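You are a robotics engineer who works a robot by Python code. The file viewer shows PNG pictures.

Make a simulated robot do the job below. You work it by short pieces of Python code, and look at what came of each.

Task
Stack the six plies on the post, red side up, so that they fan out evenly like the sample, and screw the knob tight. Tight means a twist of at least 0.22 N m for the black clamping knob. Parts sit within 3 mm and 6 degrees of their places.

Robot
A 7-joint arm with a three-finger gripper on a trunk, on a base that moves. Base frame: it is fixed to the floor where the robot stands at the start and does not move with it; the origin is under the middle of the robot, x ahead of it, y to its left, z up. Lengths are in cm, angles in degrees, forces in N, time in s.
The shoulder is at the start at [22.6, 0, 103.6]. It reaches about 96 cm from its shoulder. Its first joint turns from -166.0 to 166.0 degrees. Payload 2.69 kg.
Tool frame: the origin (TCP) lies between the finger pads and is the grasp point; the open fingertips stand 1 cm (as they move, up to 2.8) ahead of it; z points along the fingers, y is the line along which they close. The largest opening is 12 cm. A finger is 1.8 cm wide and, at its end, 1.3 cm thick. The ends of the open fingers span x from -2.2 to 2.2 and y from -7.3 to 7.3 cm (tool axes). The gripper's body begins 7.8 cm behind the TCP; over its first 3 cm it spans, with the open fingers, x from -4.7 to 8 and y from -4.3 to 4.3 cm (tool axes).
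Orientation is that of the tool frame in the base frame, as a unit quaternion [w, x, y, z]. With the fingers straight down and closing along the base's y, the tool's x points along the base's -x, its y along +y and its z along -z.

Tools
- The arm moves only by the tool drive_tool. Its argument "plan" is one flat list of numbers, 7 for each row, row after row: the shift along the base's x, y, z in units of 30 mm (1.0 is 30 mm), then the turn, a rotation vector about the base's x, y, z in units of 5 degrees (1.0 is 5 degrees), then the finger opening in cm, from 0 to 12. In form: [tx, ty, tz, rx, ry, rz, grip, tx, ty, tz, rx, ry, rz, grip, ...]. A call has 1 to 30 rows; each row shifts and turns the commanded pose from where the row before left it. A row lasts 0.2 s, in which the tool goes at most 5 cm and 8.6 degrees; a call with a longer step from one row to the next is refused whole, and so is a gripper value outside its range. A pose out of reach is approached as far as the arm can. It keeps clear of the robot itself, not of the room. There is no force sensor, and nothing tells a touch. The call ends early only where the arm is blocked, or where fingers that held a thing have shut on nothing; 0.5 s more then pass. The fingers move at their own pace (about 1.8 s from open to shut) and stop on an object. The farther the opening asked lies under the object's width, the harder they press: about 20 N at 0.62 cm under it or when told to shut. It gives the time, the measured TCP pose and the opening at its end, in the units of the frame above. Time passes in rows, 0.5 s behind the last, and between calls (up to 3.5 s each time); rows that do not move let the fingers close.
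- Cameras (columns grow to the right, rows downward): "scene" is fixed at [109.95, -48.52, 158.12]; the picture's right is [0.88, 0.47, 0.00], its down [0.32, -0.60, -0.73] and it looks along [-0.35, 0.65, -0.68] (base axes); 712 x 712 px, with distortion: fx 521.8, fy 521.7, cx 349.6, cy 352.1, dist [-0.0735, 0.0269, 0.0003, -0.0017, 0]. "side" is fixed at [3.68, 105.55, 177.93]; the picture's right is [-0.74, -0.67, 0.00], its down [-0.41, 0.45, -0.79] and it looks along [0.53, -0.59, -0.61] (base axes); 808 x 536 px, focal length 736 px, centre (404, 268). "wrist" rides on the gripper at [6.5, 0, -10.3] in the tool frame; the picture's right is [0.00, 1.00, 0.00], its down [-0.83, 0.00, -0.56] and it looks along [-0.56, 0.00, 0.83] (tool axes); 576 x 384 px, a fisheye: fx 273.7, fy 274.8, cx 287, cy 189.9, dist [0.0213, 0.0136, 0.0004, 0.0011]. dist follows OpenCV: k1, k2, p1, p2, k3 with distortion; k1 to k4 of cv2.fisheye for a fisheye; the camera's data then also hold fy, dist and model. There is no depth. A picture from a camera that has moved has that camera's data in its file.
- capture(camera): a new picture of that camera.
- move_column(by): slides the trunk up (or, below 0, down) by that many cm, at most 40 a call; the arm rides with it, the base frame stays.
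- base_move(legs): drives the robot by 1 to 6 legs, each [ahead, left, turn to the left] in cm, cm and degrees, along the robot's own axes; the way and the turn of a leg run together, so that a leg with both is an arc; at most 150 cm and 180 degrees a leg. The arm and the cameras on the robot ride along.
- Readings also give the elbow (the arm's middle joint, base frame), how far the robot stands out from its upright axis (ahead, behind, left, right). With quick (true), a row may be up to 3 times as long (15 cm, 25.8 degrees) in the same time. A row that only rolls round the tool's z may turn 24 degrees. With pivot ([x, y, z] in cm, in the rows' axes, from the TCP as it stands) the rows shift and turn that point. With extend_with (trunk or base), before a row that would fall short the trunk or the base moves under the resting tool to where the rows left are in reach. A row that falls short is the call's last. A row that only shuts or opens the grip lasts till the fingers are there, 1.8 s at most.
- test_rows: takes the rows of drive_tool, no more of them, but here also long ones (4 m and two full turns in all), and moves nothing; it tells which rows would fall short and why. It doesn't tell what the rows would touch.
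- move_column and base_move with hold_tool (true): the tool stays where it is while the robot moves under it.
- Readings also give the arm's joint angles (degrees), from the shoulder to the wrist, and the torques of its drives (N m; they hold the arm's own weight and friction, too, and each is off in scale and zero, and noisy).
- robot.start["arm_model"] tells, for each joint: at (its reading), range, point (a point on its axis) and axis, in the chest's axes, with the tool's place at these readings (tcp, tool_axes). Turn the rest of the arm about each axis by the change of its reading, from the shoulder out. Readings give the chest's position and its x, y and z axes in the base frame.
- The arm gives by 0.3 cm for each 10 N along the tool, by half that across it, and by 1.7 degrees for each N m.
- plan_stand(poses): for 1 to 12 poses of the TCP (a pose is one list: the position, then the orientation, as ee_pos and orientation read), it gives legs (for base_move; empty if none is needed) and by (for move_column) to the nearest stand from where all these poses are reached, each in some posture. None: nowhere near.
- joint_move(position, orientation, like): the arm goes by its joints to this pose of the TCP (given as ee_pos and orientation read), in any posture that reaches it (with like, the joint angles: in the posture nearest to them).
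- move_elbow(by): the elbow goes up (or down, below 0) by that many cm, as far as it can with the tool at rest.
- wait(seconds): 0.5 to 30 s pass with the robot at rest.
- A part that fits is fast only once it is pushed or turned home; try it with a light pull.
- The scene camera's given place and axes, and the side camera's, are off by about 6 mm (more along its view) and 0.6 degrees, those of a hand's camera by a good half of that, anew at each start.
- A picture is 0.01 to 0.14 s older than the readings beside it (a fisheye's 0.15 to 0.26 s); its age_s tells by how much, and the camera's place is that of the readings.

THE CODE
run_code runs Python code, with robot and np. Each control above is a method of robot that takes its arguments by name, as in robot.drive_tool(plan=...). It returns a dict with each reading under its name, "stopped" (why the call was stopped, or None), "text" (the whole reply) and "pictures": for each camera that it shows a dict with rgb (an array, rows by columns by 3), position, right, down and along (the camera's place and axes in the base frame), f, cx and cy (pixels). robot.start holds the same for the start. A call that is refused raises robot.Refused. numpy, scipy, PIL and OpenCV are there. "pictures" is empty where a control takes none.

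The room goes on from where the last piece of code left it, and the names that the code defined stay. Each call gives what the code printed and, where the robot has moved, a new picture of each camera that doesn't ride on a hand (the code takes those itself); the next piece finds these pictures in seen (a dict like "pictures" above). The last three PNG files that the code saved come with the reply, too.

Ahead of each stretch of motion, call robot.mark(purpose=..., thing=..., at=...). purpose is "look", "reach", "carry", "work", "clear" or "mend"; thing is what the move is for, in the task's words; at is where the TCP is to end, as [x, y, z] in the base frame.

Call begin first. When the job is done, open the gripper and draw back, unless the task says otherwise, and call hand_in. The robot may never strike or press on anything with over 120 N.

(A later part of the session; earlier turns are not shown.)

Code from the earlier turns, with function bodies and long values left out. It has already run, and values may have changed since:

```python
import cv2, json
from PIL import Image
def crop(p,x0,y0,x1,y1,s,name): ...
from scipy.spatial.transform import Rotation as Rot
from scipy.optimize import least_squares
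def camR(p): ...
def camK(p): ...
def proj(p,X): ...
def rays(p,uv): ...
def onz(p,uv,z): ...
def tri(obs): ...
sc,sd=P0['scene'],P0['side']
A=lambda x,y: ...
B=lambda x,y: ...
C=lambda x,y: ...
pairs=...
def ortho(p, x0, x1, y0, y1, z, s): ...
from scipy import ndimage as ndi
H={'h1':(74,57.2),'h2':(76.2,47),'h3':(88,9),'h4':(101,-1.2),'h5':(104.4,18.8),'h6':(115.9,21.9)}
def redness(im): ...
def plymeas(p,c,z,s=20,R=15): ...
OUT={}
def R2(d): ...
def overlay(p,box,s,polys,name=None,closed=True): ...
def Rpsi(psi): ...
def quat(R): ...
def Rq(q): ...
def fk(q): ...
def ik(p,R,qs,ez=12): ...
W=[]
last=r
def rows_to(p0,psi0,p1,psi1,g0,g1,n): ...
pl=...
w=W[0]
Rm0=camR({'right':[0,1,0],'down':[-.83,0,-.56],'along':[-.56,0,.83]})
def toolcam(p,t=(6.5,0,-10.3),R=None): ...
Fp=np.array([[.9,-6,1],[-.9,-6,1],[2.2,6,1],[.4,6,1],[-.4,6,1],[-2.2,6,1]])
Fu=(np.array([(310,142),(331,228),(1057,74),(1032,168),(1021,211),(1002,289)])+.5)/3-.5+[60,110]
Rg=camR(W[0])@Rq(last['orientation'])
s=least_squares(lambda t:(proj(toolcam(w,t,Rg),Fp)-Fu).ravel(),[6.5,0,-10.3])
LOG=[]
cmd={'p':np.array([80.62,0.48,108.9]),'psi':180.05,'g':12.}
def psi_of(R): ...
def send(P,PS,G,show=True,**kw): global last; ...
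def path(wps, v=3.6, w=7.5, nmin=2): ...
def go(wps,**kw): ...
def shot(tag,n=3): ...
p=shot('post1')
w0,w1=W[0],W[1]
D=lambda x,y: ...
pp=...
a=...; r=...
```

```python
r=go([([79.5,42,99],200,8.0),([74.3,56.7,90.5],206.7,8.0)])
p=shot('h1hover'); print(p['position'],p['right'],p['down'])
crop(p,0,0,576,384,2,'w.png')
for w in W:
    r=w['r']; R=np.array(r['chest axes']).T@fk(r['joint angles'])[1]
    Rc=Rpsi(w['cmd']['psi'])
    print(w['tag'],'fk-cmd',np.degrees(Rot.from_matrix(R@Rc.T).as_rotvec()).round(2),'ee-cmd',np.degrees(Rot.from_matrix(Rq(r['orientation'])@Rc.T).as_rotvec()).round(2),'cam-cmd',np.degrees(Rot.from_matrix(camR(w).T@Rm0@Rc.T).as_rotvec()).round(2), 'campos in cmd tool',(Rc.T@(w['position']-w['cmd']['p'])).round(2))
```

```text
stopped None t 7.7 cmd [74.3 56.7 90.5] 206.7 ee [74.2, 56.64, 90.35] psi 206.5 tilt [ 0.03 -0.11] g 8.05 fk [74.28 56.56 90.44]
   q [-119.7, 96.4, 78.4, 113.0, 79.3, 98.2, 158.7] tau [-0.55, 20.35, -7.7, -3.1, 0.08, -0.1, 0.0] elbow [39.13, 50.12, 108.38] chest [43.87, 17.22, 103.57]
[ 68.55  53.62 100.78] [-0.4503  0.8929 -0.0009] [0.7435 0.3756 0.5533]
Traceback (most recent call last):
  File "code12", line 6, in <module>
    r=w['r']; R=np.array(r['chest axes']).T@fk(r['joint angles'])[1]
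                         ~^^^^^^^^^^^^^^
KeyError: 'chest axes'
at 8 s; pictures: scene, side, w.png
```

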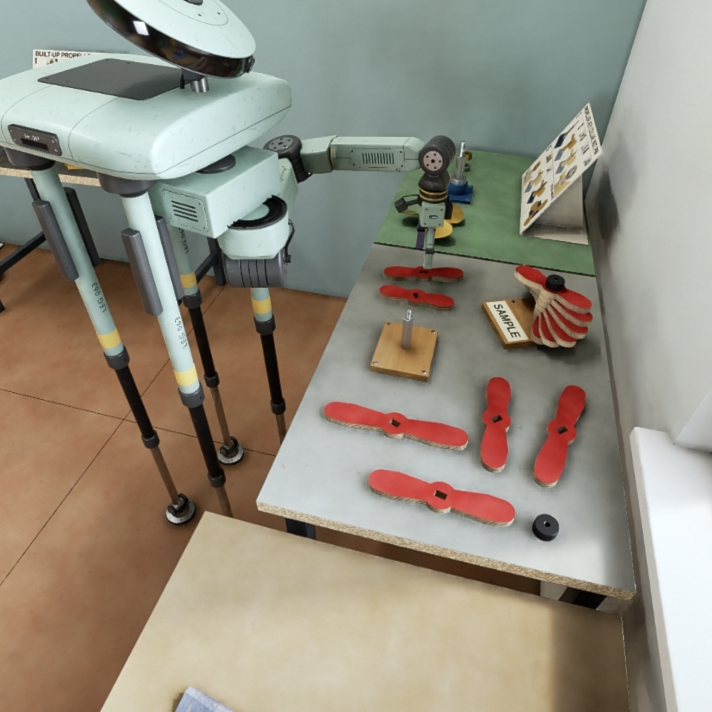

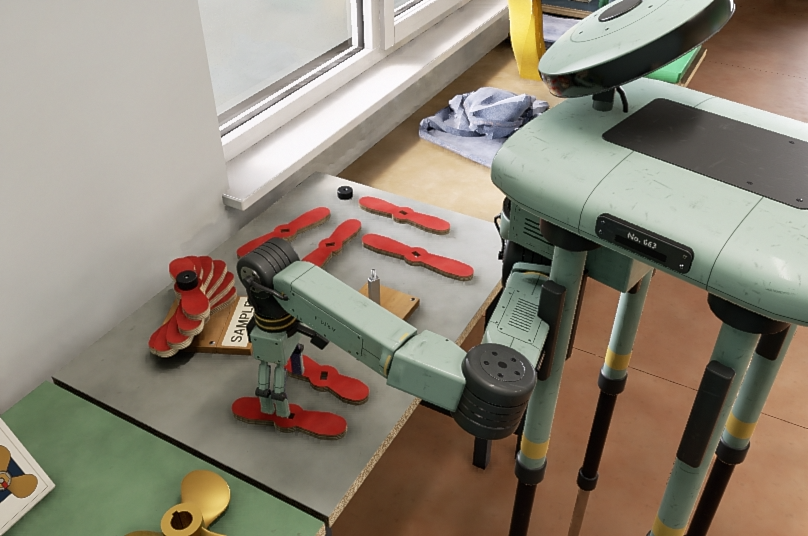

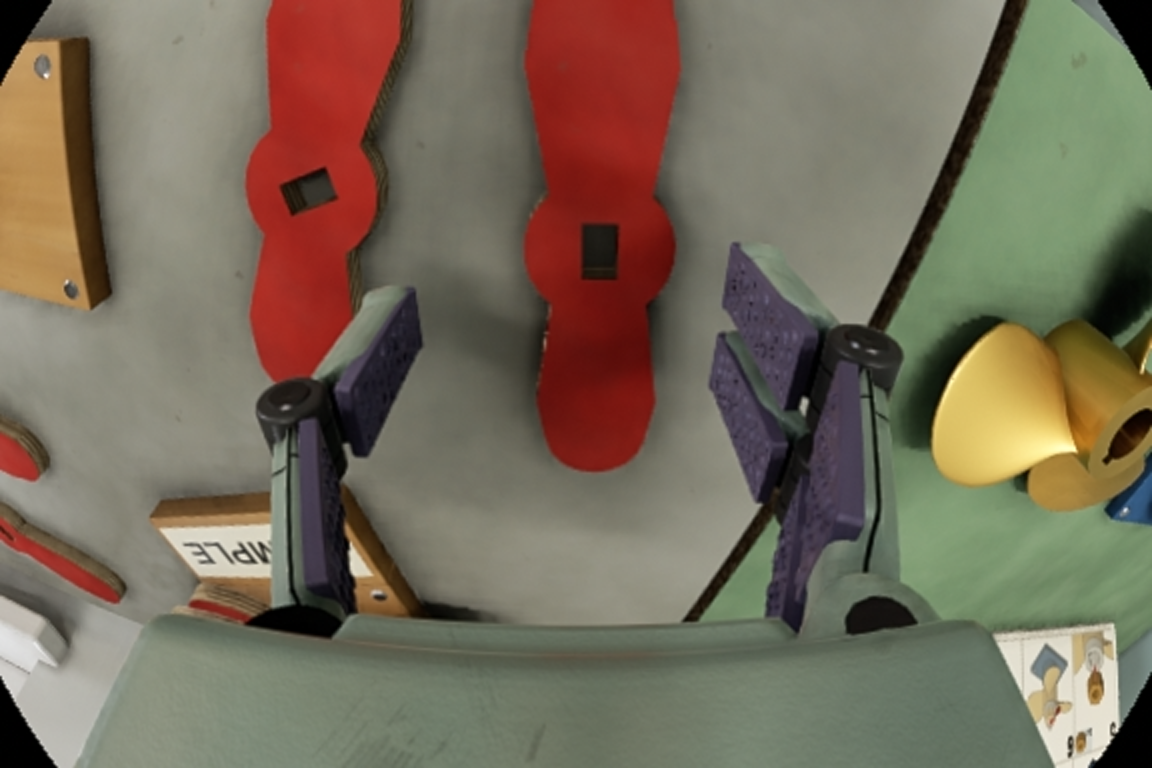

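```python
W[0]['r']={'ee_pos':[80.53,0.4,108.85],'orientation':[0,0.001,1,0.001],'joint angles':[-42.4,120.1,55.8,118.7,46.7,100.7,89.9],'chest position':[43.85,17.21,103.61],'chest axes':[[1.0,-0.0015,-0.0002],[0.0015,1.0,0.0],[0.0002,0.0,1.0]],'gripper_width':11.99}
W[0]['cmd']={'p':np.array([80.62,0.48,108.9]),'psi':180.05,'g':12.}
def cmp(w):
    r=w['r']; Ca=np.array(r['chest axes']).T; f=fk(r['joint angles']); R=Ca@f[1]
    Rc=Rpsi(w['cmd']['psi'])
    print(w['tag'],'fk-cmd',(Ca@f[0]+r['chest position']-w['cmd']['p']).round(2),np.degrees(Rot.from_matrix(R@Rc.T).as_rotvec()).round(2),'ee-cmd',(r['ee_pos']-w['cmd']['p']).round(2),np.degrees(Rot.from_matrix(Rq(r['orientation'])@Rc.T).as_rotvec()).round(2),'cam-cmd',np.degrees(Rot.from_matrix(camR(w).T@Rm0@Rc.T).as_rotvec()).round(2), (w['position']-Rc@[6.5,0,-10.3]-w['cmd']['p']).round(2))
for w in W: cmp(w)
Image.fromarray(ortho(W[2],62,88,41,65,83.5,50)).save('a.png')
crop(W[2],255,90,345,160,12,'b.png')
```

```text
afterbase fk-cmd [-0.01 -0.07 -0.  ] [-0.01  0.05 -0.06] ee-cmd [-0.09 -0.08 -0.05] [ 0.11  0.   -0.16] cam-cmd [0.07 0.23 0.1 ] [-0.    0.06  0.04]
post1 fk-cmd [ 0.03 -0.06 -0.05] [-0.16 -0.03 -0.22] ee-cmd [ 0.07 -0.07  0.05] [-0.21 -0.14 -0.03] cam-cmd [-0.29  0.11  0.13] [ 0.04 -0.08 -0.03]
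h1hover fk-cmd [-0.02 -0.14 -0.06] [-0.19  0.11 -0.21] ee-cmd [-0.1  -0.06 -0.15] [-0.11 -0.03 -0.21] cam-cmd [-0.23  0.35  0.07] [ 0.06 -0.16 -0.02]
at 8 s; pictures: a.png, b.png
```

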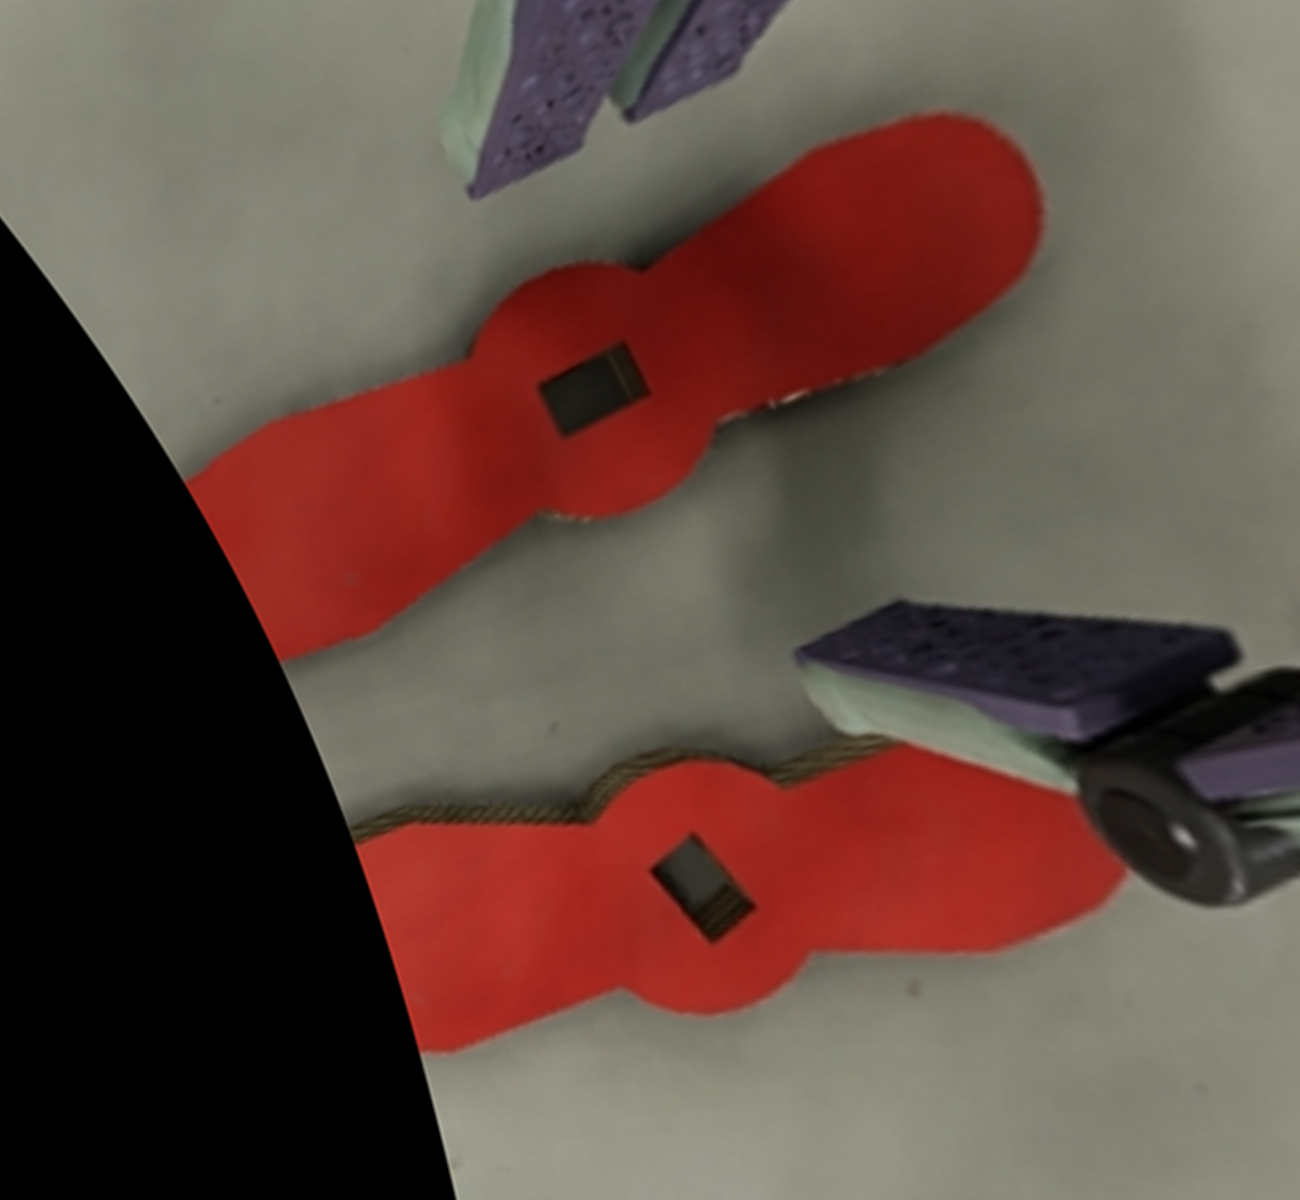

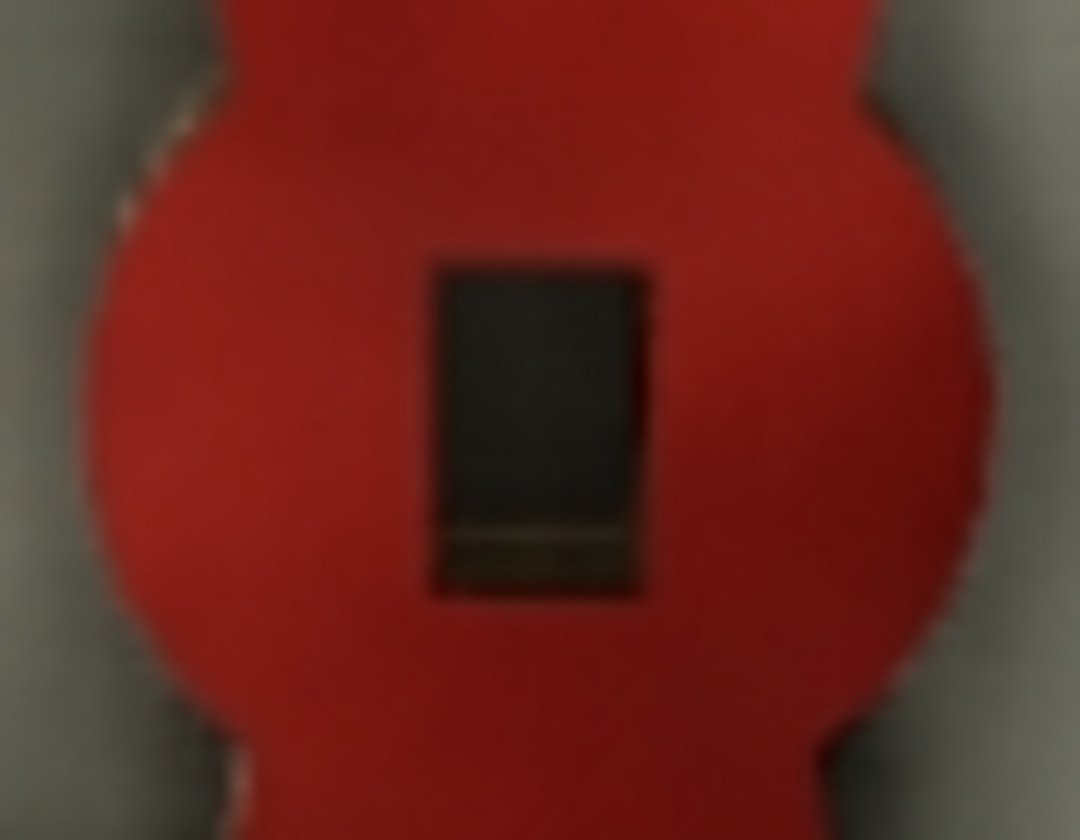

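```python
CH=np.array([43.86,17.22,103.6]); CA=Rot.from_euler('z',0.0015).as_matrix()
def toolpose(r):
    ch=CH.copy()
    if abs(r['chest position'][2]-ch[2])>.15: ch[2]=r['chest position'][2]
    f=fk(r['joint angles']); u,s,vt=np.linalg.svd(f[1]); return CA@f[0]+ch, CA@u@vt
def rectpts(a,b,n=5,m=.7):
    t=np.linspace(-m,m,n+2);u=np.linspace(-m*.8,m*.8,n);P=[];N=[]
    for s in(1,-1):
        P+=[(x*a/2,s*b/2) for x in t];N+=[(0,s)]*len(t)
        P+=[(s*a/2,y*b/2) for y in u];N+=[(s,0)]*len(u)
    return np.array(P),np.array(N,float)
def circ(r,ang): N=np.c_[np.cos(np.radians(ang)),np.sin(np.radians(ang))]; return N*r,N
def plypts(M,k):
    P=[];N=[]
    a,n=rectpts(M['sa'],M['sb']); P.append(a@R2(M[k+'rel']).T);N.append(-n@R2(M[k+'rel']).T)
    a,n=circ(M['Rh'],np.r_[np.linspace(52,128,10),np.linspace(232,308,10)]);P.append(a);N.append(n)
    L=M[k+'L'];t=np.linspace(0,1,5)
    for sx in(1,-1):
        for sy in(1,-1):
            P.append(np.c_[sx*(2.5+t*(.5*L-2.5)),sy*(M[k+'wa']+t*(M[k+'wb']-M[k+'wa']))]);N.append(np.tile([-sx*.13,sy*.99],(5,1)))
        a,n=circ(M['Rt'],np.linspace(-30,30,6)); P.append((a+[L-M['Rt'],0])*[sx,1]);N.append(n*[sx,1])
    return np.vstack(P),np.vstack(N)
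def place(P,N,x,y,z,a): return np.c_[P@R2(a).T+[x,y],np.full(len(P),z)],np.c_[N@R2(a).T,np.zeros(len(P))]
def objpts(M,o):
    if o in H: return place(*plypts(M,o),M[o+'x'],M[o+'y'],M['zp'],M[o+'a'])
    if o[:2]=='sc':
        sx,sy={'sc1':(-1,1),'sc2':(1,1),'sc3':(-1,-1),'sc4':(1,-1)}[o]; a,n=circ(M['rs'],np.arange(0,360,30.))
        return place(a+[sx*M['bu'],sy*M['bv']],n,M['bx'],M['by'],M['bz'],M['ba'])
    if o=='post': return place(*rectpts(M['pa'],M['pb'],7,.8),M['px'],M['py'],M['pz'],M['pang'])
def chan(p,kind):
    key='ch_'+kind
    if key not in p:
        f=p['rgb'].astype(np.float32)
        p[key]={'red':f[...,0]-1.15*f[...,1],'steel':f[...,2]-.42*f[...,0],'screw':f[...,2]-f[...,0],'dark':-f.mean(2)}[kind]
    return p[key]
def edges(p,img,X,N,half=3.,mincon=25):
    uv=proj(p,X); T=np.cross([0,0,1.],N); t=proj(p,X+.01*T)-uv; t/=np.linalg.norm(t,axis=1)[:,None]; n=np.c_[t[:,1],-t[:,0]]
    n*=np.sign(((proj(p,X+.01*N)-uv)*n).sum(1))[:,None]
    s=np.linspace(-half,half,25); c=uv.copy()
    for it in range(3):
        G=c[:,None]+s[None,:,None]*n[:,None]; f=ndi.map_coordinates(img,[G[...,1],G[...,0]],order=1,cval=np.nan)
        fi=f[:,:4].mean(1);fo=f[:,-4:].mean(1); g=np.clip((f-fo[:,None])/(np.maximum(fi-fo,1))[:,None],0,1)
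        e=-half+(g[:,1:]+g[:,:-1]).sum(1)/2*(s[1]-s[0]); c=c+np.nan_to_num(e)[:,None]*n
    ok=(np.nan_to_num(fi-fo)>mincon)&(np.linalg.norm(c-uv,axis=1)<half)&(((X-p['position'])@p['along'])>1)&(abs(np.nan_to_num(e,nan=9))<.3)
    return c,n,ok
def setcam(p,t,R):
    q={k:p[k] for k in('f','fy','cx','cy','dist','model','rgb') if k in p}; q['position']=t; q['right'],q['down'],q['along']=R; return q
def v6(M,n): return np.array([M.get(n+'_%d'%i,0.) for i in range(6)])
def rv(d): return Rot.from_rotvec(np.radians(d)).as_matrix()
def mount(M): m=v6(M,'m'); return np.array([6.5,0,-10.3])+m[:3],Rm0@rv(m[3:]).T
def wtool(M,p):
    if 'tp' not in p: p['tp']=toolpose(p['r'])
    d=v6(M,p['tag']); return p['tp'][0]+d[:3],rv(d[3:])@p['tp'][1]
def cam(M,p):
    if p.get('model')=='fisheye':
        t,R=wtool(M,p); mt,mR=mount(M); return setcam(p,t+R@mt,mR@R.T)
    d=v6(M,p['tag']); return setcam(p,p['position']+d[:3],camR(p)@rv(d[3:]).T)
sc['tag']='scene';sd['tag']='side'
M=dict(sa=1.95,sb=1.25,Rh=2.55,Rt=2.2,zp=83.5,rs=.4,bu=4.97,bv=6.42,bx=81.7,by=28.4,bz=83.8,ba=13.,pa=1.85,pb=1.1,px=81.65,py=28.45,pz=91.5,pang=73.)
ini={'h1':(73.9,57.15,26.8,0,10),'h2':(76.1,47,10.2,-58,9),'h3':(88.1,8.8,11.8,-24,13.4),'h4':(101,-1.4,10.9,-12,12),'h5':(104.5,18.7,103.6,-46,11.15),'h6':(115.9,21.9,88.1,-35,12.75)}
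for k,v in ini.items(): M.update({k+'x':v[0],k+'y':v[1],k+'a':v[2],k+'rel':v[3],k+'L':v[4],k+'wa':1.8,k+'wb':2.2})
PRI={}
def addpri(n,st,sr):
    for i in range(6): M.setdefault(n+'_%d'%i,0.); PRI[n+'_%d'%i]=st if i<3 else sr
addpri('m',.3,.4);addpri('scene',.8,.6);addpri('side',.8,.6)
for w in W: addpri(w['tag'],.04,.08)
def centre(M,o):
    if o=='post': return np.array([M['px'],M['py'],M['pz']])
    return objpts(M,o)[0].mean(0)
def solve(M,keys,fun,loss='soft_l1'):
    def f(x):
        m=dict(M);m.update(zip(keys,x)); return np.r_[fun(m),[m[k]/PRI[k] for k in keys if k in PRI],[1e-2*(m[k]-M[k]) for k in keys]]
    s=least_squares(f,[M[k] for k in keys],loss=loss,f_scale=2.,x_scale='jac',max_nfev=12,diff_step=None); M.update(zip(keys,s.x)); return s
# coarse, by clicked points
PO=[(sc,o,pairs[o][0]) for o in list(H)+['sc1','sc2','sc3']]+[(sd,o,pairs[o][1]) for o in list(H)+['sc1','sc2','sc3']]
PO+=[(W[i],o,pp[o][i]) for i in(0,1) for o in pp if o not in('top','knob')]+[(W[1],'h1',D(1063,199)),(W[2],'h1',D(600,252)),(W[2],'h2',D(308,191)),(W[2],'sc1',D(42,66)),(W[2],'sc2',D(70,289))]
PO+=[(sc,'post',pairs['shoulder'][0]),(sd,'post',pairs['shoulder'][1]),(W[1],'post',(280+472/14-.5,60+622/14-.5)),(W[0],'post',(455+700/14-.5,85+487/14-.5))]
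def fpts(m):
    cs={}
    for p,o,uv in PO:
        if p['tag'] not in cs: cs[p['tag']]=cam(m,p)
    ce={o:centre(m,o) for o in set(o for _,o,_ in PO)}
    return np.concatenate([(proj(cs[p['tag']],ce[o])[0]-uv)/.4 for p,o,uv in PO]+[ffing(m)])
def ffing(m): t,R=mount(m); return (proj(setcam(W[0],t,R),Fp)-Fu).ravel()/1.5
import time;t0=time.time()
s=solve(M,list(PRI)+[k+c for k in H for c in'xy']+['zp','bu','bv','bx','by','bz','ba','px','py','pz'],fpts)
print(time.time()-t0,np.sqrt(np.mean(fpts(M)**2)))
def showM():
    for n in['m','scene','side']+[w['tag'] for w in W if w['tag']+'_0' in M]: print(n,v6(M,n).round(2))
    print({k:round(float(v),3) for k,v in M.items() if '_' not in k})
showM()
```

```text
1.4280343055725098 0.5573646462364896
m [ 0.12  0.03 -0.15 -0.06  0.1  -0.51]
scene [ 0.15 -0.61 -0.1   0.03 -0.13  0.25]
side [-0.13  0.39 -0.15  0.04  0.03  0.1 ]
afterbase [-0.02  0.01  0.    0.02 -0.01  0.09]
post1 [ 0.   -0.01 -0.03  0.04  0.02 -0.26]
h1hover [ 0.02  0.01  0.03 -0.07 -0.03  0.09]
{'sa': 1.95, 'sb': 1.25, 'Rh': 2.55, 'Rt': 2.2, 'zp': 83.108, 'rs': 0.4, 'bu': 5.0, 'bv': 6.504, 'bx': 81.499, 'by': 28.702, 'bz': 83.517, 'ba': 13.265, 'pa': 1.85, 'pb': 1.1, 'px': 81.527, 'py': 28.749, 'pz': 91.313, 'pang': 73.0, 'h1x': 73.752, 'h1y': 57.527, 'h1a': 26.8, 'h1rel': 0.0, 'h1L': 10.0, 'h1wa': 1.8, 'h1wb': 2.2, 'h2x': 76.102, 'h2y': 47.216, 'h2a': 10.2, 'h2rel': -58.0, 'h2L': 9.0, 'h2wa': 1.8, 'h2wb': 2.2, 'h3x': 88.16, 'h3y': 8.954, 'h3a': 11.8, 'h3rel': -24.0, 'h3L': 13.4, 'h3wa': 1.8, 'h3wb': 2.2, 'h4x': 101.25, 'h4y': -1.228, 'h4a': 10.9, 'h4rel': -12.0, 'h4L': 12.0, 'h4wa': 1.8, 'h4wb': 2.2, 'h5x': 104.579, 'h5y': 18.97, 'h5a': 103.6, 'h5rel': -46.0, 'h5L': 11.15, 'h5wa': 1.8, 'h5wb': 2.2, 'h6x': 116.127, 'h6y': 22.189, 'h6a': 88.1, 'h6rel': -35.0, 'h6L':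 12.75, 'h6wa': 1.8, 'h6wb': 2.2}
at 8 s; pictures: none, as the robot has not moved
```

```python
SCR=['sc1','sc2','sc3','sc4']
VIS={'scene':list(H)+SCR,'side':list(H)+SCR[:3],'afterbase':['h2','h3','h4','h5','h6','sc1','sc3','post'],'post1':list(H)+SCR+['post'],'h1hover':['h1','h2','h5','h6','sc1','sc2']}
def pics(): return [p for p in [sc,sd]+W if p['tag'] in VIS]
def gather(M,ps,half=3.):
    E=[]
    for p in ps:
        c=cam(M,p)
        for o in VIS[p['tag']]:
            X,N=objpts(M,o); kind='red' if o in H else 'screw'
            u,n,ok=edges(c,chan(p,kind),X,N,half if o in H else min(half,2.5),25)
            sig=(.25 if p.get('model')=='fisheye' else .5)*(1 if o in H else 1.5)
            if ok.sum()>2: E.append((p,o,u[ok],n[ok],ok,sig))
    return E
def fedge(m,E):
    cs={};ob={};out=[]
    for p,o,u,n,ok,sig in E:
        if p['tag'] not in cs: cs[p['tag']]=cam(m,p)
        if o not in ob: ob[o]=objpts(m,o)[0]
        dil=m.get('dil'+('wrist' if p.get('model')=='fisheye' else p['tag']),0) if o in H else 0
        out.append((((proj(cs[p['tag']],ob[o][ok])-u)*n).sum(1)+dil)/sig)
    return np.concatenate(out)
M.update(dilwrist=0.,dilscene=0.,dilside=0.)
PO=[x for x in PO if x[1]=='post']
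def BA(it=2):
    global E
    for i in range(it):
        E=gather(M,pics()); s=solve(M,list(M),lambda m:np.r_[fedge(m,E)*.6,fpts(m)])
    print('rms',np.sqrt(np.mean(fedge(M,E)**2)),np.median(abs(fedge(M,E)))); return s
t0=time.time();s=BA(3);print(time.time()-t0);showM()
def drawM(p,box,sc_,objs,name=None,extra=[]):
    c=cam(M,p);x0,y0,x1,y1=box; im=overlay(c,box,sc_,extra)
    for o in objs:
        for u in (proj(c,objpts(M,o)[0])-[x0,y0]+.5)*sc_-.5: cv2.circle(im,(int(round(u[0])),int(round(u[1]))),2,(0,255,0),-1)
    if name: Image.fromarray(im).save(name)
    return im
drawM(W[1],(0,0,576,384),3,VIS['post1'],'a.png');drawM(W[1],(285,65,340,125),14,['post'],'b.png');drawM(W[2],(0,0,400,260),4,VIS['h1hover'],'c.png');
```

```text
rms 0.5873058949209503 0.27470074641798453
7.031442642211914
m [ 0.12  0.05 -0.08 -0.03 -0.04 -0.57]
scene [ 0.79 -0.7  -0.06  0.06 -0.01  0.51]
side [-0.43  0.08 -0.12  0.08 -0.01  0.3 ]
afterbase [-0.03  0.03  0.04  0.04  0.01  0.05]
post1 [ 0.03 -0.03 -0.03  0.16  0.06 -0.17]
h1hover [-0.   -0.   -0.01 -0.23 -0.16  0.11]
{'sa': 2.015, 'sb': 1.209, 'Rh': 2.625, 'Rt': 2.066, 'zp': 83.057, 'rs': 0.45, 'bu': 4.996, 'bv': 6.496, 'bx': 81.579, 'by': 28.736, 'bz': 83.46, 'ba': 13.423, 'pa': 2.02, 'pb': 1.239, 'px': 81.585, 'py': 28.759, 'pz': 91.372, 'pang': 72.3, 'h1x': 73.778, 'h1y': 57.512, 'h1a': 27.329, 'h1rel': 0.798, 'h1L': 10.175, 'h1wa': 1.793, 'h1wb': 2.207, 'h2x': 76.158, 'h2y': 47.237, 'h2a': 10.791, 'h2rel': -59.674, 'h2L': 9.175, 'h2wa': 1.805, 'h2wb': 2.204, 'h3x': 88.311, 'h3y': 9.005, 'h3a': 12.365, 'h3rel': -24.163, 'h3L': 13.619, 'h3wa': 1.772, 'h3wb': 2.236, 'h4x': 101.435, 'h4y': -1.208, 'h4a': 11.461, 'h4rel': -10.397, 'h4L': 12.213, 'h4wa': 1.795, 'h4wb': 2.241, 'h5x': 104.722, 'h5y': 19.068, 'h5a': 103.995, 'h5rel': -47.506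, 'h5L': 11.284, 'h5wa': 1.795, 'h5wb': 2.226, 'h6x': 116.291, 'h6y': 22.268, 'h6a': 88.476, 'h6rel': -34.549, 'h6L': 12.864, 'h6wa': 1.785, 'h6wb': 2.229, 'dilwrist': -0.02, 'dilscene': -0.021, 'dilside': -0.036}
at 8 s; pictures: a.png, b.png, c.png
```

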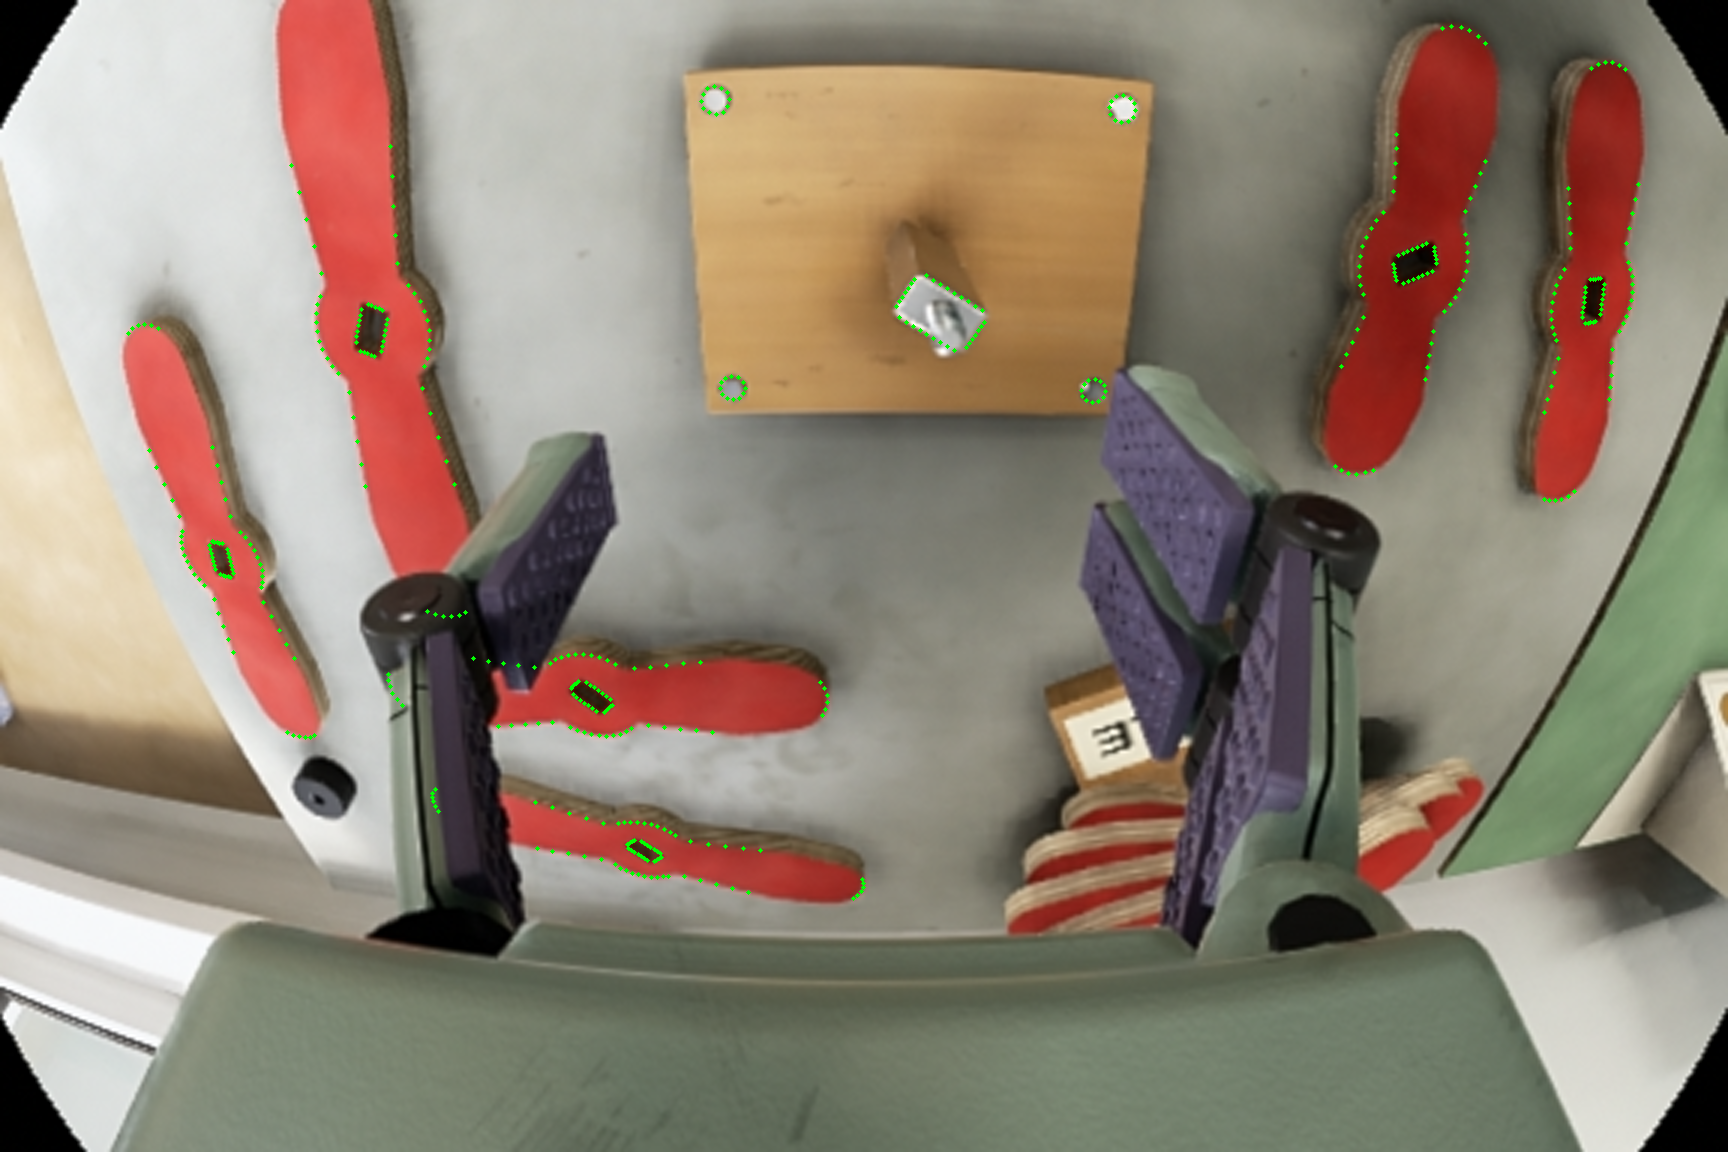

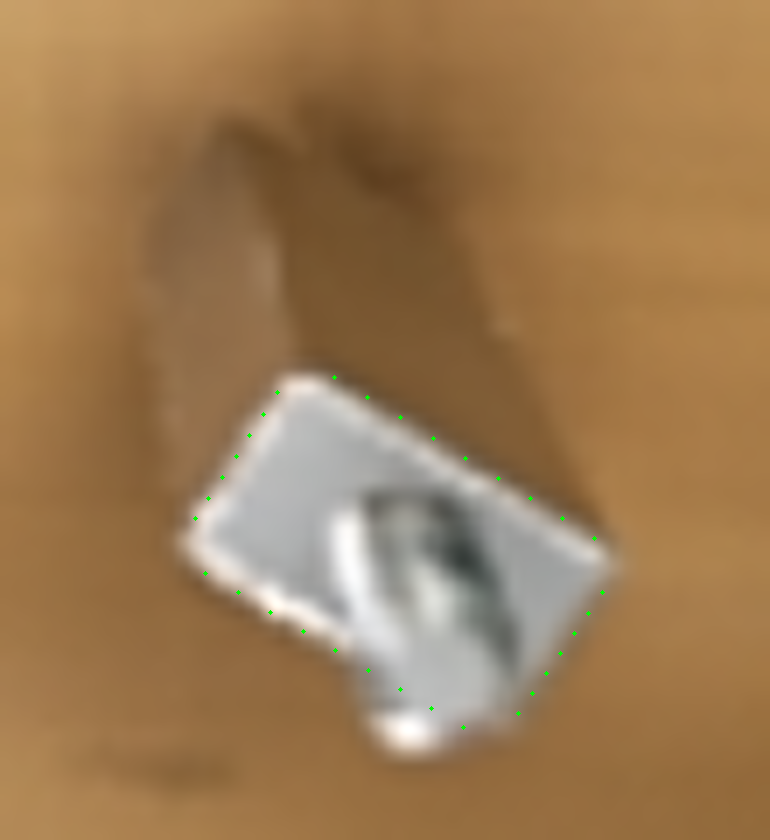

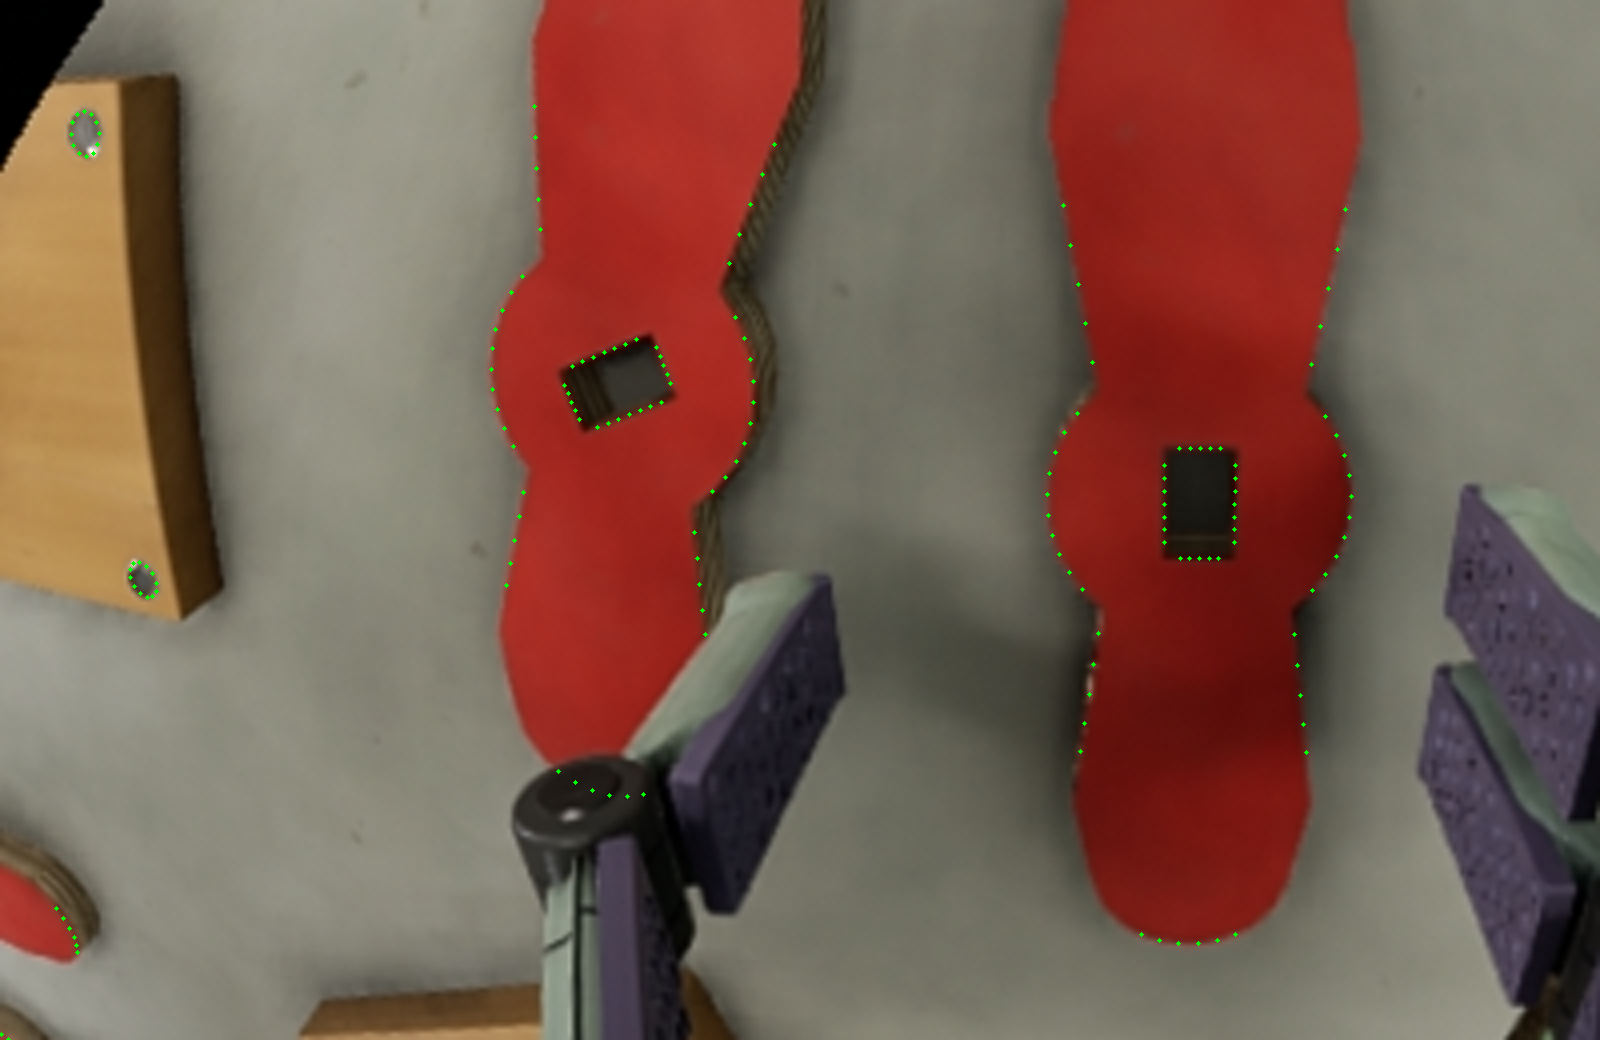

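```python
p=robot.capture(camera='wrist')['pictures']['wrist']; print(p['position'],p['right'],p['down'],p['age_s'],W[2]['age_s'])
a=chan(p,'red')[20:250,240:350];b=chan(W[2],'red')[20:250,240:350]; print(cv2.phaseCorrelate(np.ascontiguousarray(a),np.ascontiguousarray(b)))
mt,mR=mount(M); tc=setcam(W[2],mt,mR)
def ony(uv,y): d=rays(tc,uv)[0]; return (mt+d*(y-mt[1])/d[1]).round(2)
print('g8.05',ony(D(415,288),-4.02),ony(D(423,345),-4.02),ony(D(732,243),4.02),ony(D(724,303),4.02),ony(D(718,335),4.02),ony(D(709,386),4.02))
c=cam(M,W[2]); ex=[]
for dz in(0,1.4):
    P=OUT['h2']*1.015; ex.append(place(P,P,M['h2x'],M['h2y'],M['zp']-dz,M['h2a'])[0])
for z in(M['bz'],M['zp']-1.4):
    P=np.array([[6,7.5],[-6,7.5],[-6,-7.5],[6,-7.5],[6,7.5]]);P=np.vstack([np.linspace(P[i],P[i+1],12) for i in range(4)]); ex.append(place(P,P,M['bx'],M['by'],z,M['ba'])[0])
overlay(c,(0,0,230,200),6,ex,'a.png')
overlay(cam(M,W[1]),(420,0,576,180),7,ex,'b.png');overlay(cam(M,sd),(270,260,430,420),7,ex,'c.png');
```

```text
[ 68.55  53.62 100.78] [-0.4503  0.8929 -0.0009] [0.7435 0.3756 0.5533] 0.219 0.219
((-0.0234834160396602, 0.002780183052408347), 1.0340222819646199)
g8.05 [ 0.88 -4.02  2.3 ] [-0.81 -4.02  2.28] [2.2  4.02 2.28] [0.56 4.02 2.22] [-0.44  4.02  2.3 ] [-2.14  4.02  2.34]
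at 8 s; pictures: a.png, b.png, c.png
```

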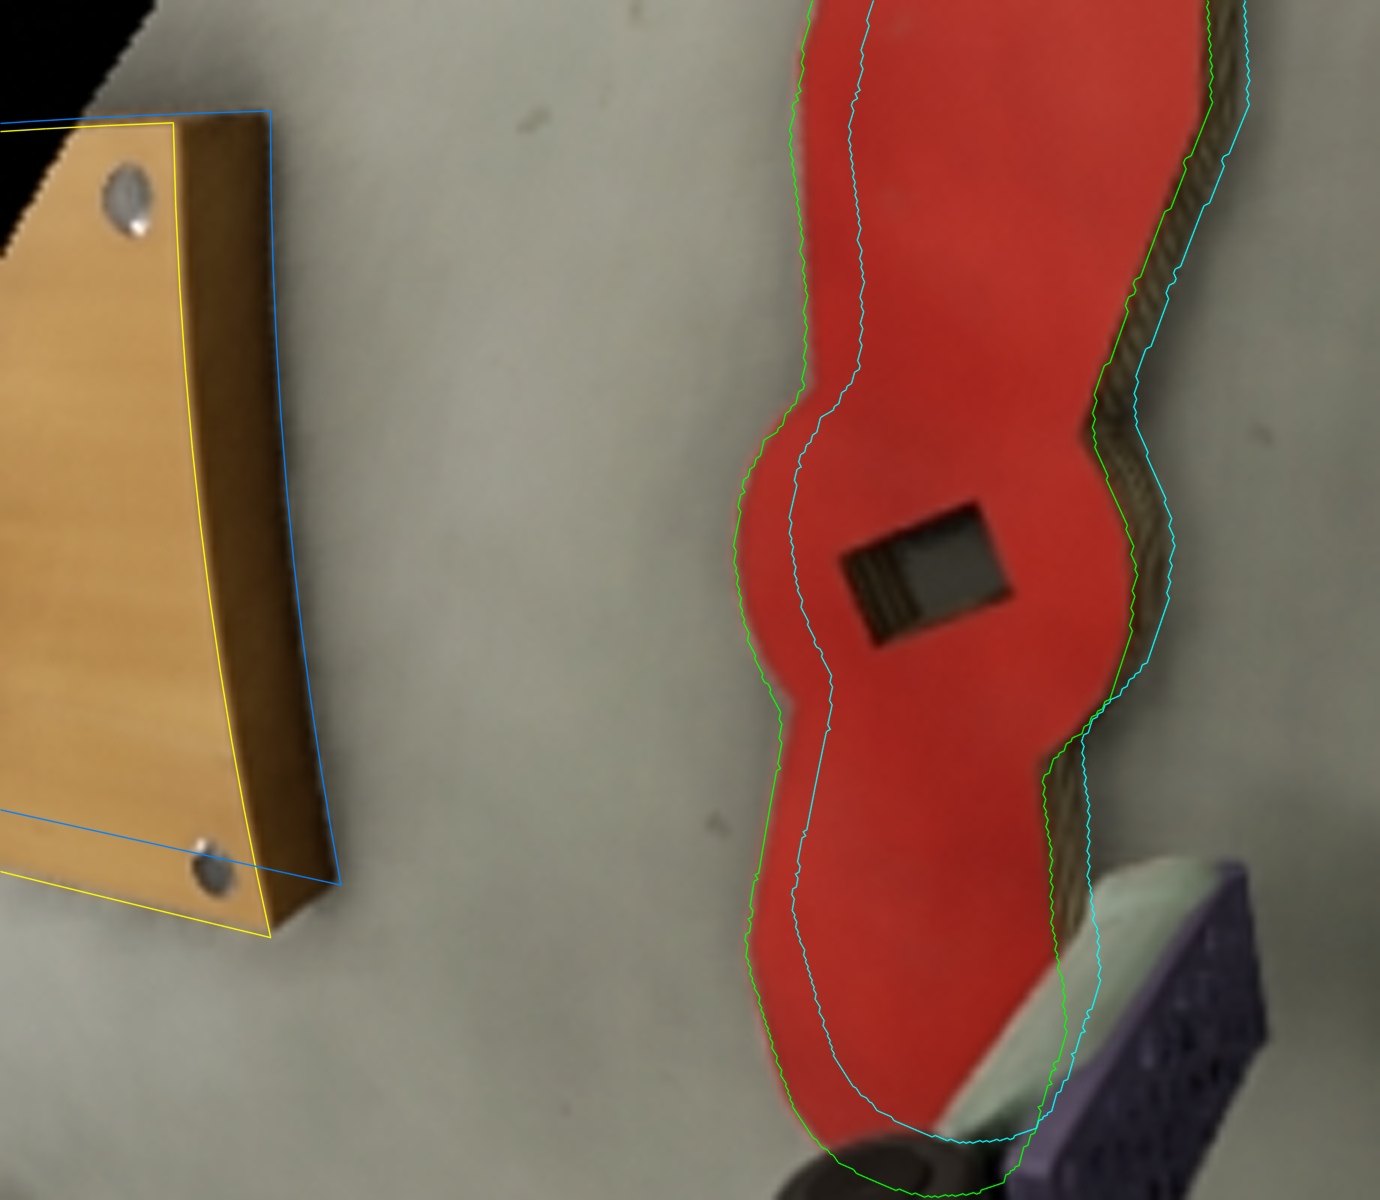

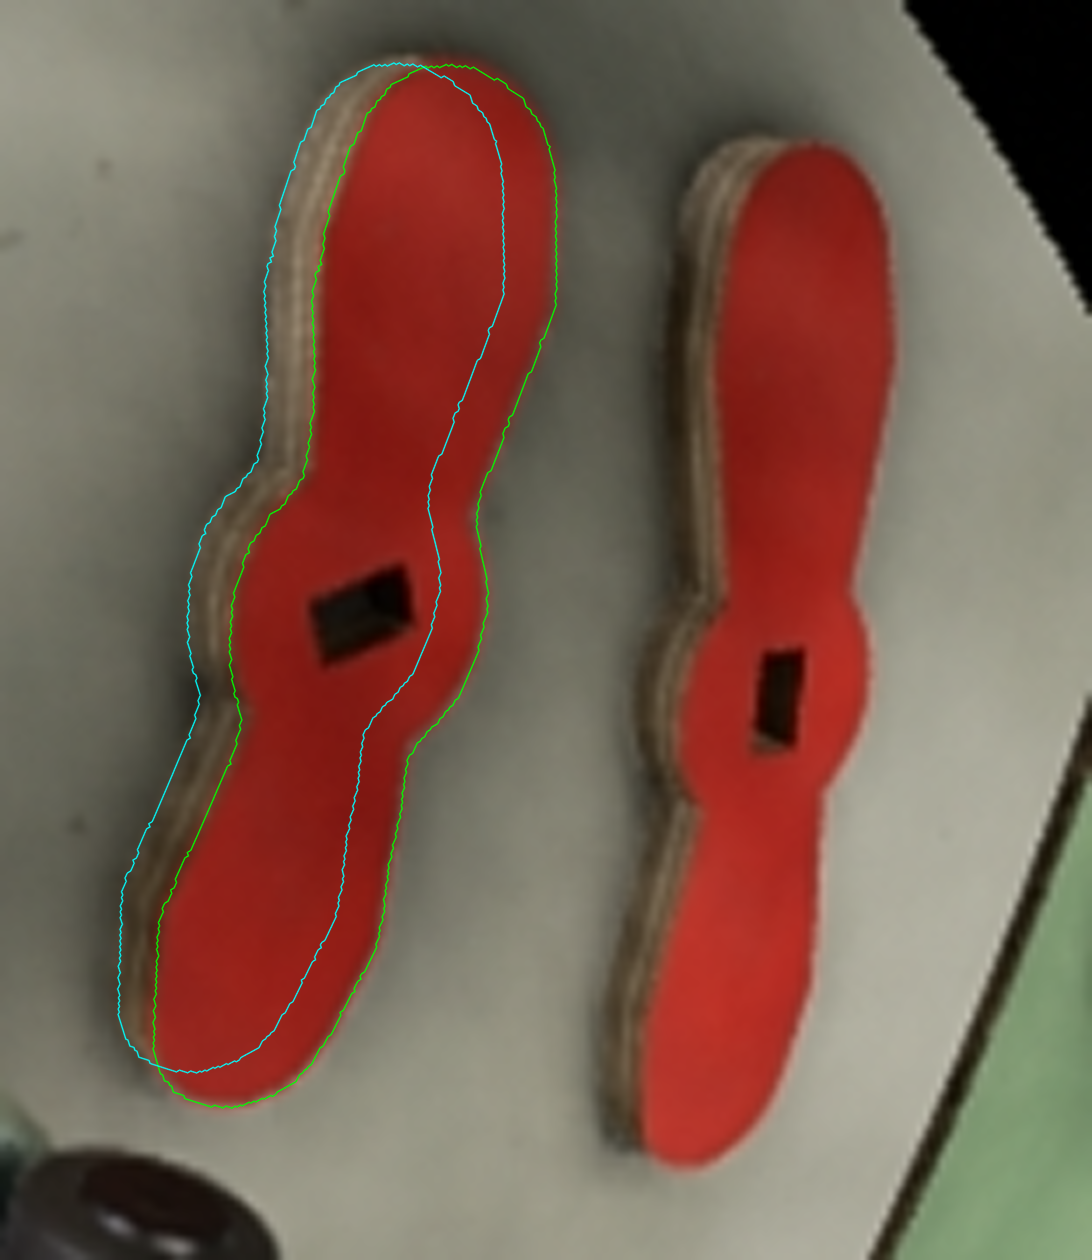

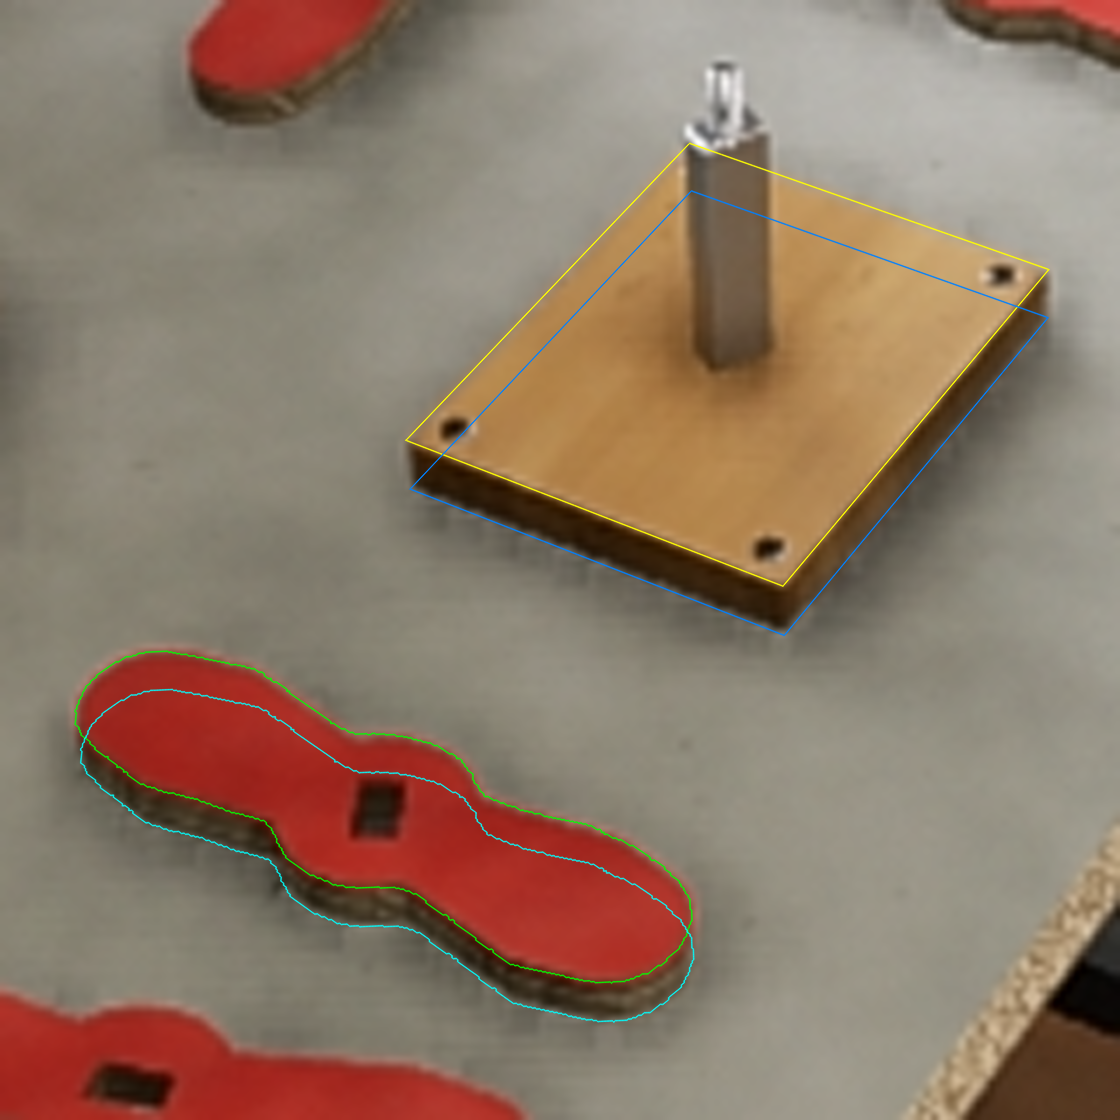

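```python
robot.mark(purpose="reach",thing="first ply",at=[73.8,57.6,84.7])
X=path([([73.8,57.6,86.5],207.4,7.2),([73.8,57.6,84.7],207.4,7.0)],v=2.0)
X=np.vstack([X,np.r_[X[-1,:4],4.55]])
r=send(X[:,:3],X[:,3],X[:,4])
p=shot('h1grip')
def inhand(p,k,z0=1.6,flip=False,free_z=True,it=3):
    # pose of the ply top in a frame F = tool frame turned so that z is up (x=tool x, y=-tool y)
    mt,mR=mount(M); F=np.diag([1,-1,-1.]); c=setcam(p,F@mt,mR@F)
    P,N=plypts(M,k); P=np.c_[P,np.zeros(len(P))];N=np.c_[N,np.zeros(len(P))]
    x=np.array([0,0,-z0,0,0,0.]) if np.isscalar(z0) else np.array(z0,float)
    for half in (9,6,3,3):
        R=rv(x[3:]); u,n,ok=edges(c,chan(p,'red'),P@R.T+x[:3],N@R.T,half,20)
        f=lambda x:((proj(c,P[ok]@rv(x[3:]).T+x[:3])-u[ok])*n[ok]).sum(1)
        s=least_squares(f,x,loss='soft_l1',f_scale=.3); x=s.x
    # the slot by itself
    R=rv(x[3:]); y=np.array([0,0,M[k+'rel'],M['sa'],M['sb']])
    def sp(y): a,n=rectpts(y[3],y[4],9,.8); a,n=place(a,-n,y[0],y[1],0,y[2]); return a@R.T+x[:3],n@R.T
    u,n,ok2=edges(c,chan(p,'red'),*sp(y),3,20)
    y=least_squares(lambda y:((proj(c,sp(y)[0][ok2])-u[ok2])*n[ok2]).sum(1),y,loss='soft_l1',f_scale=.3).x
    print('inhand',k,x.round(3),'n',ok.sum(),'rms %.2f'%np.sqrt(np.mean(s.fun**2)),'slot',y.round(3),ok2.sum())
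    return x,y
x,y=inhand(p,'h1'); crop(p,0,0,576,384,2,'w.png')
```

```text
stopped None t 10.0 cmd [73.8 57.6 84.7] 207.4 ee [73.89, 57.49, 84.7] psi 207.3 tilt [-0.11 -0.03] g 5.19 fk [73.81 57.42 84.71]
   q [-119.8, 85.4, 80.2, 113.9, 90.3, 100.9, 158.9] tau [-0.71, 20.2, -7.77, -0.16, -0.13, -0.06, 0.0] elbow [39.19, 50.25, 101.68] chest [43.86, 17.14, 103.8]
inhand h1 [-0.054 -0.029 -1.634  0.266  0.19  -0.319] n 70 rms 0.22 slot [ 1.000e-03 -2.000e-03  1.370e-01  2.042e+00  1.241e+00] 40
at 10 s; pictures: scene, side, w.png
```

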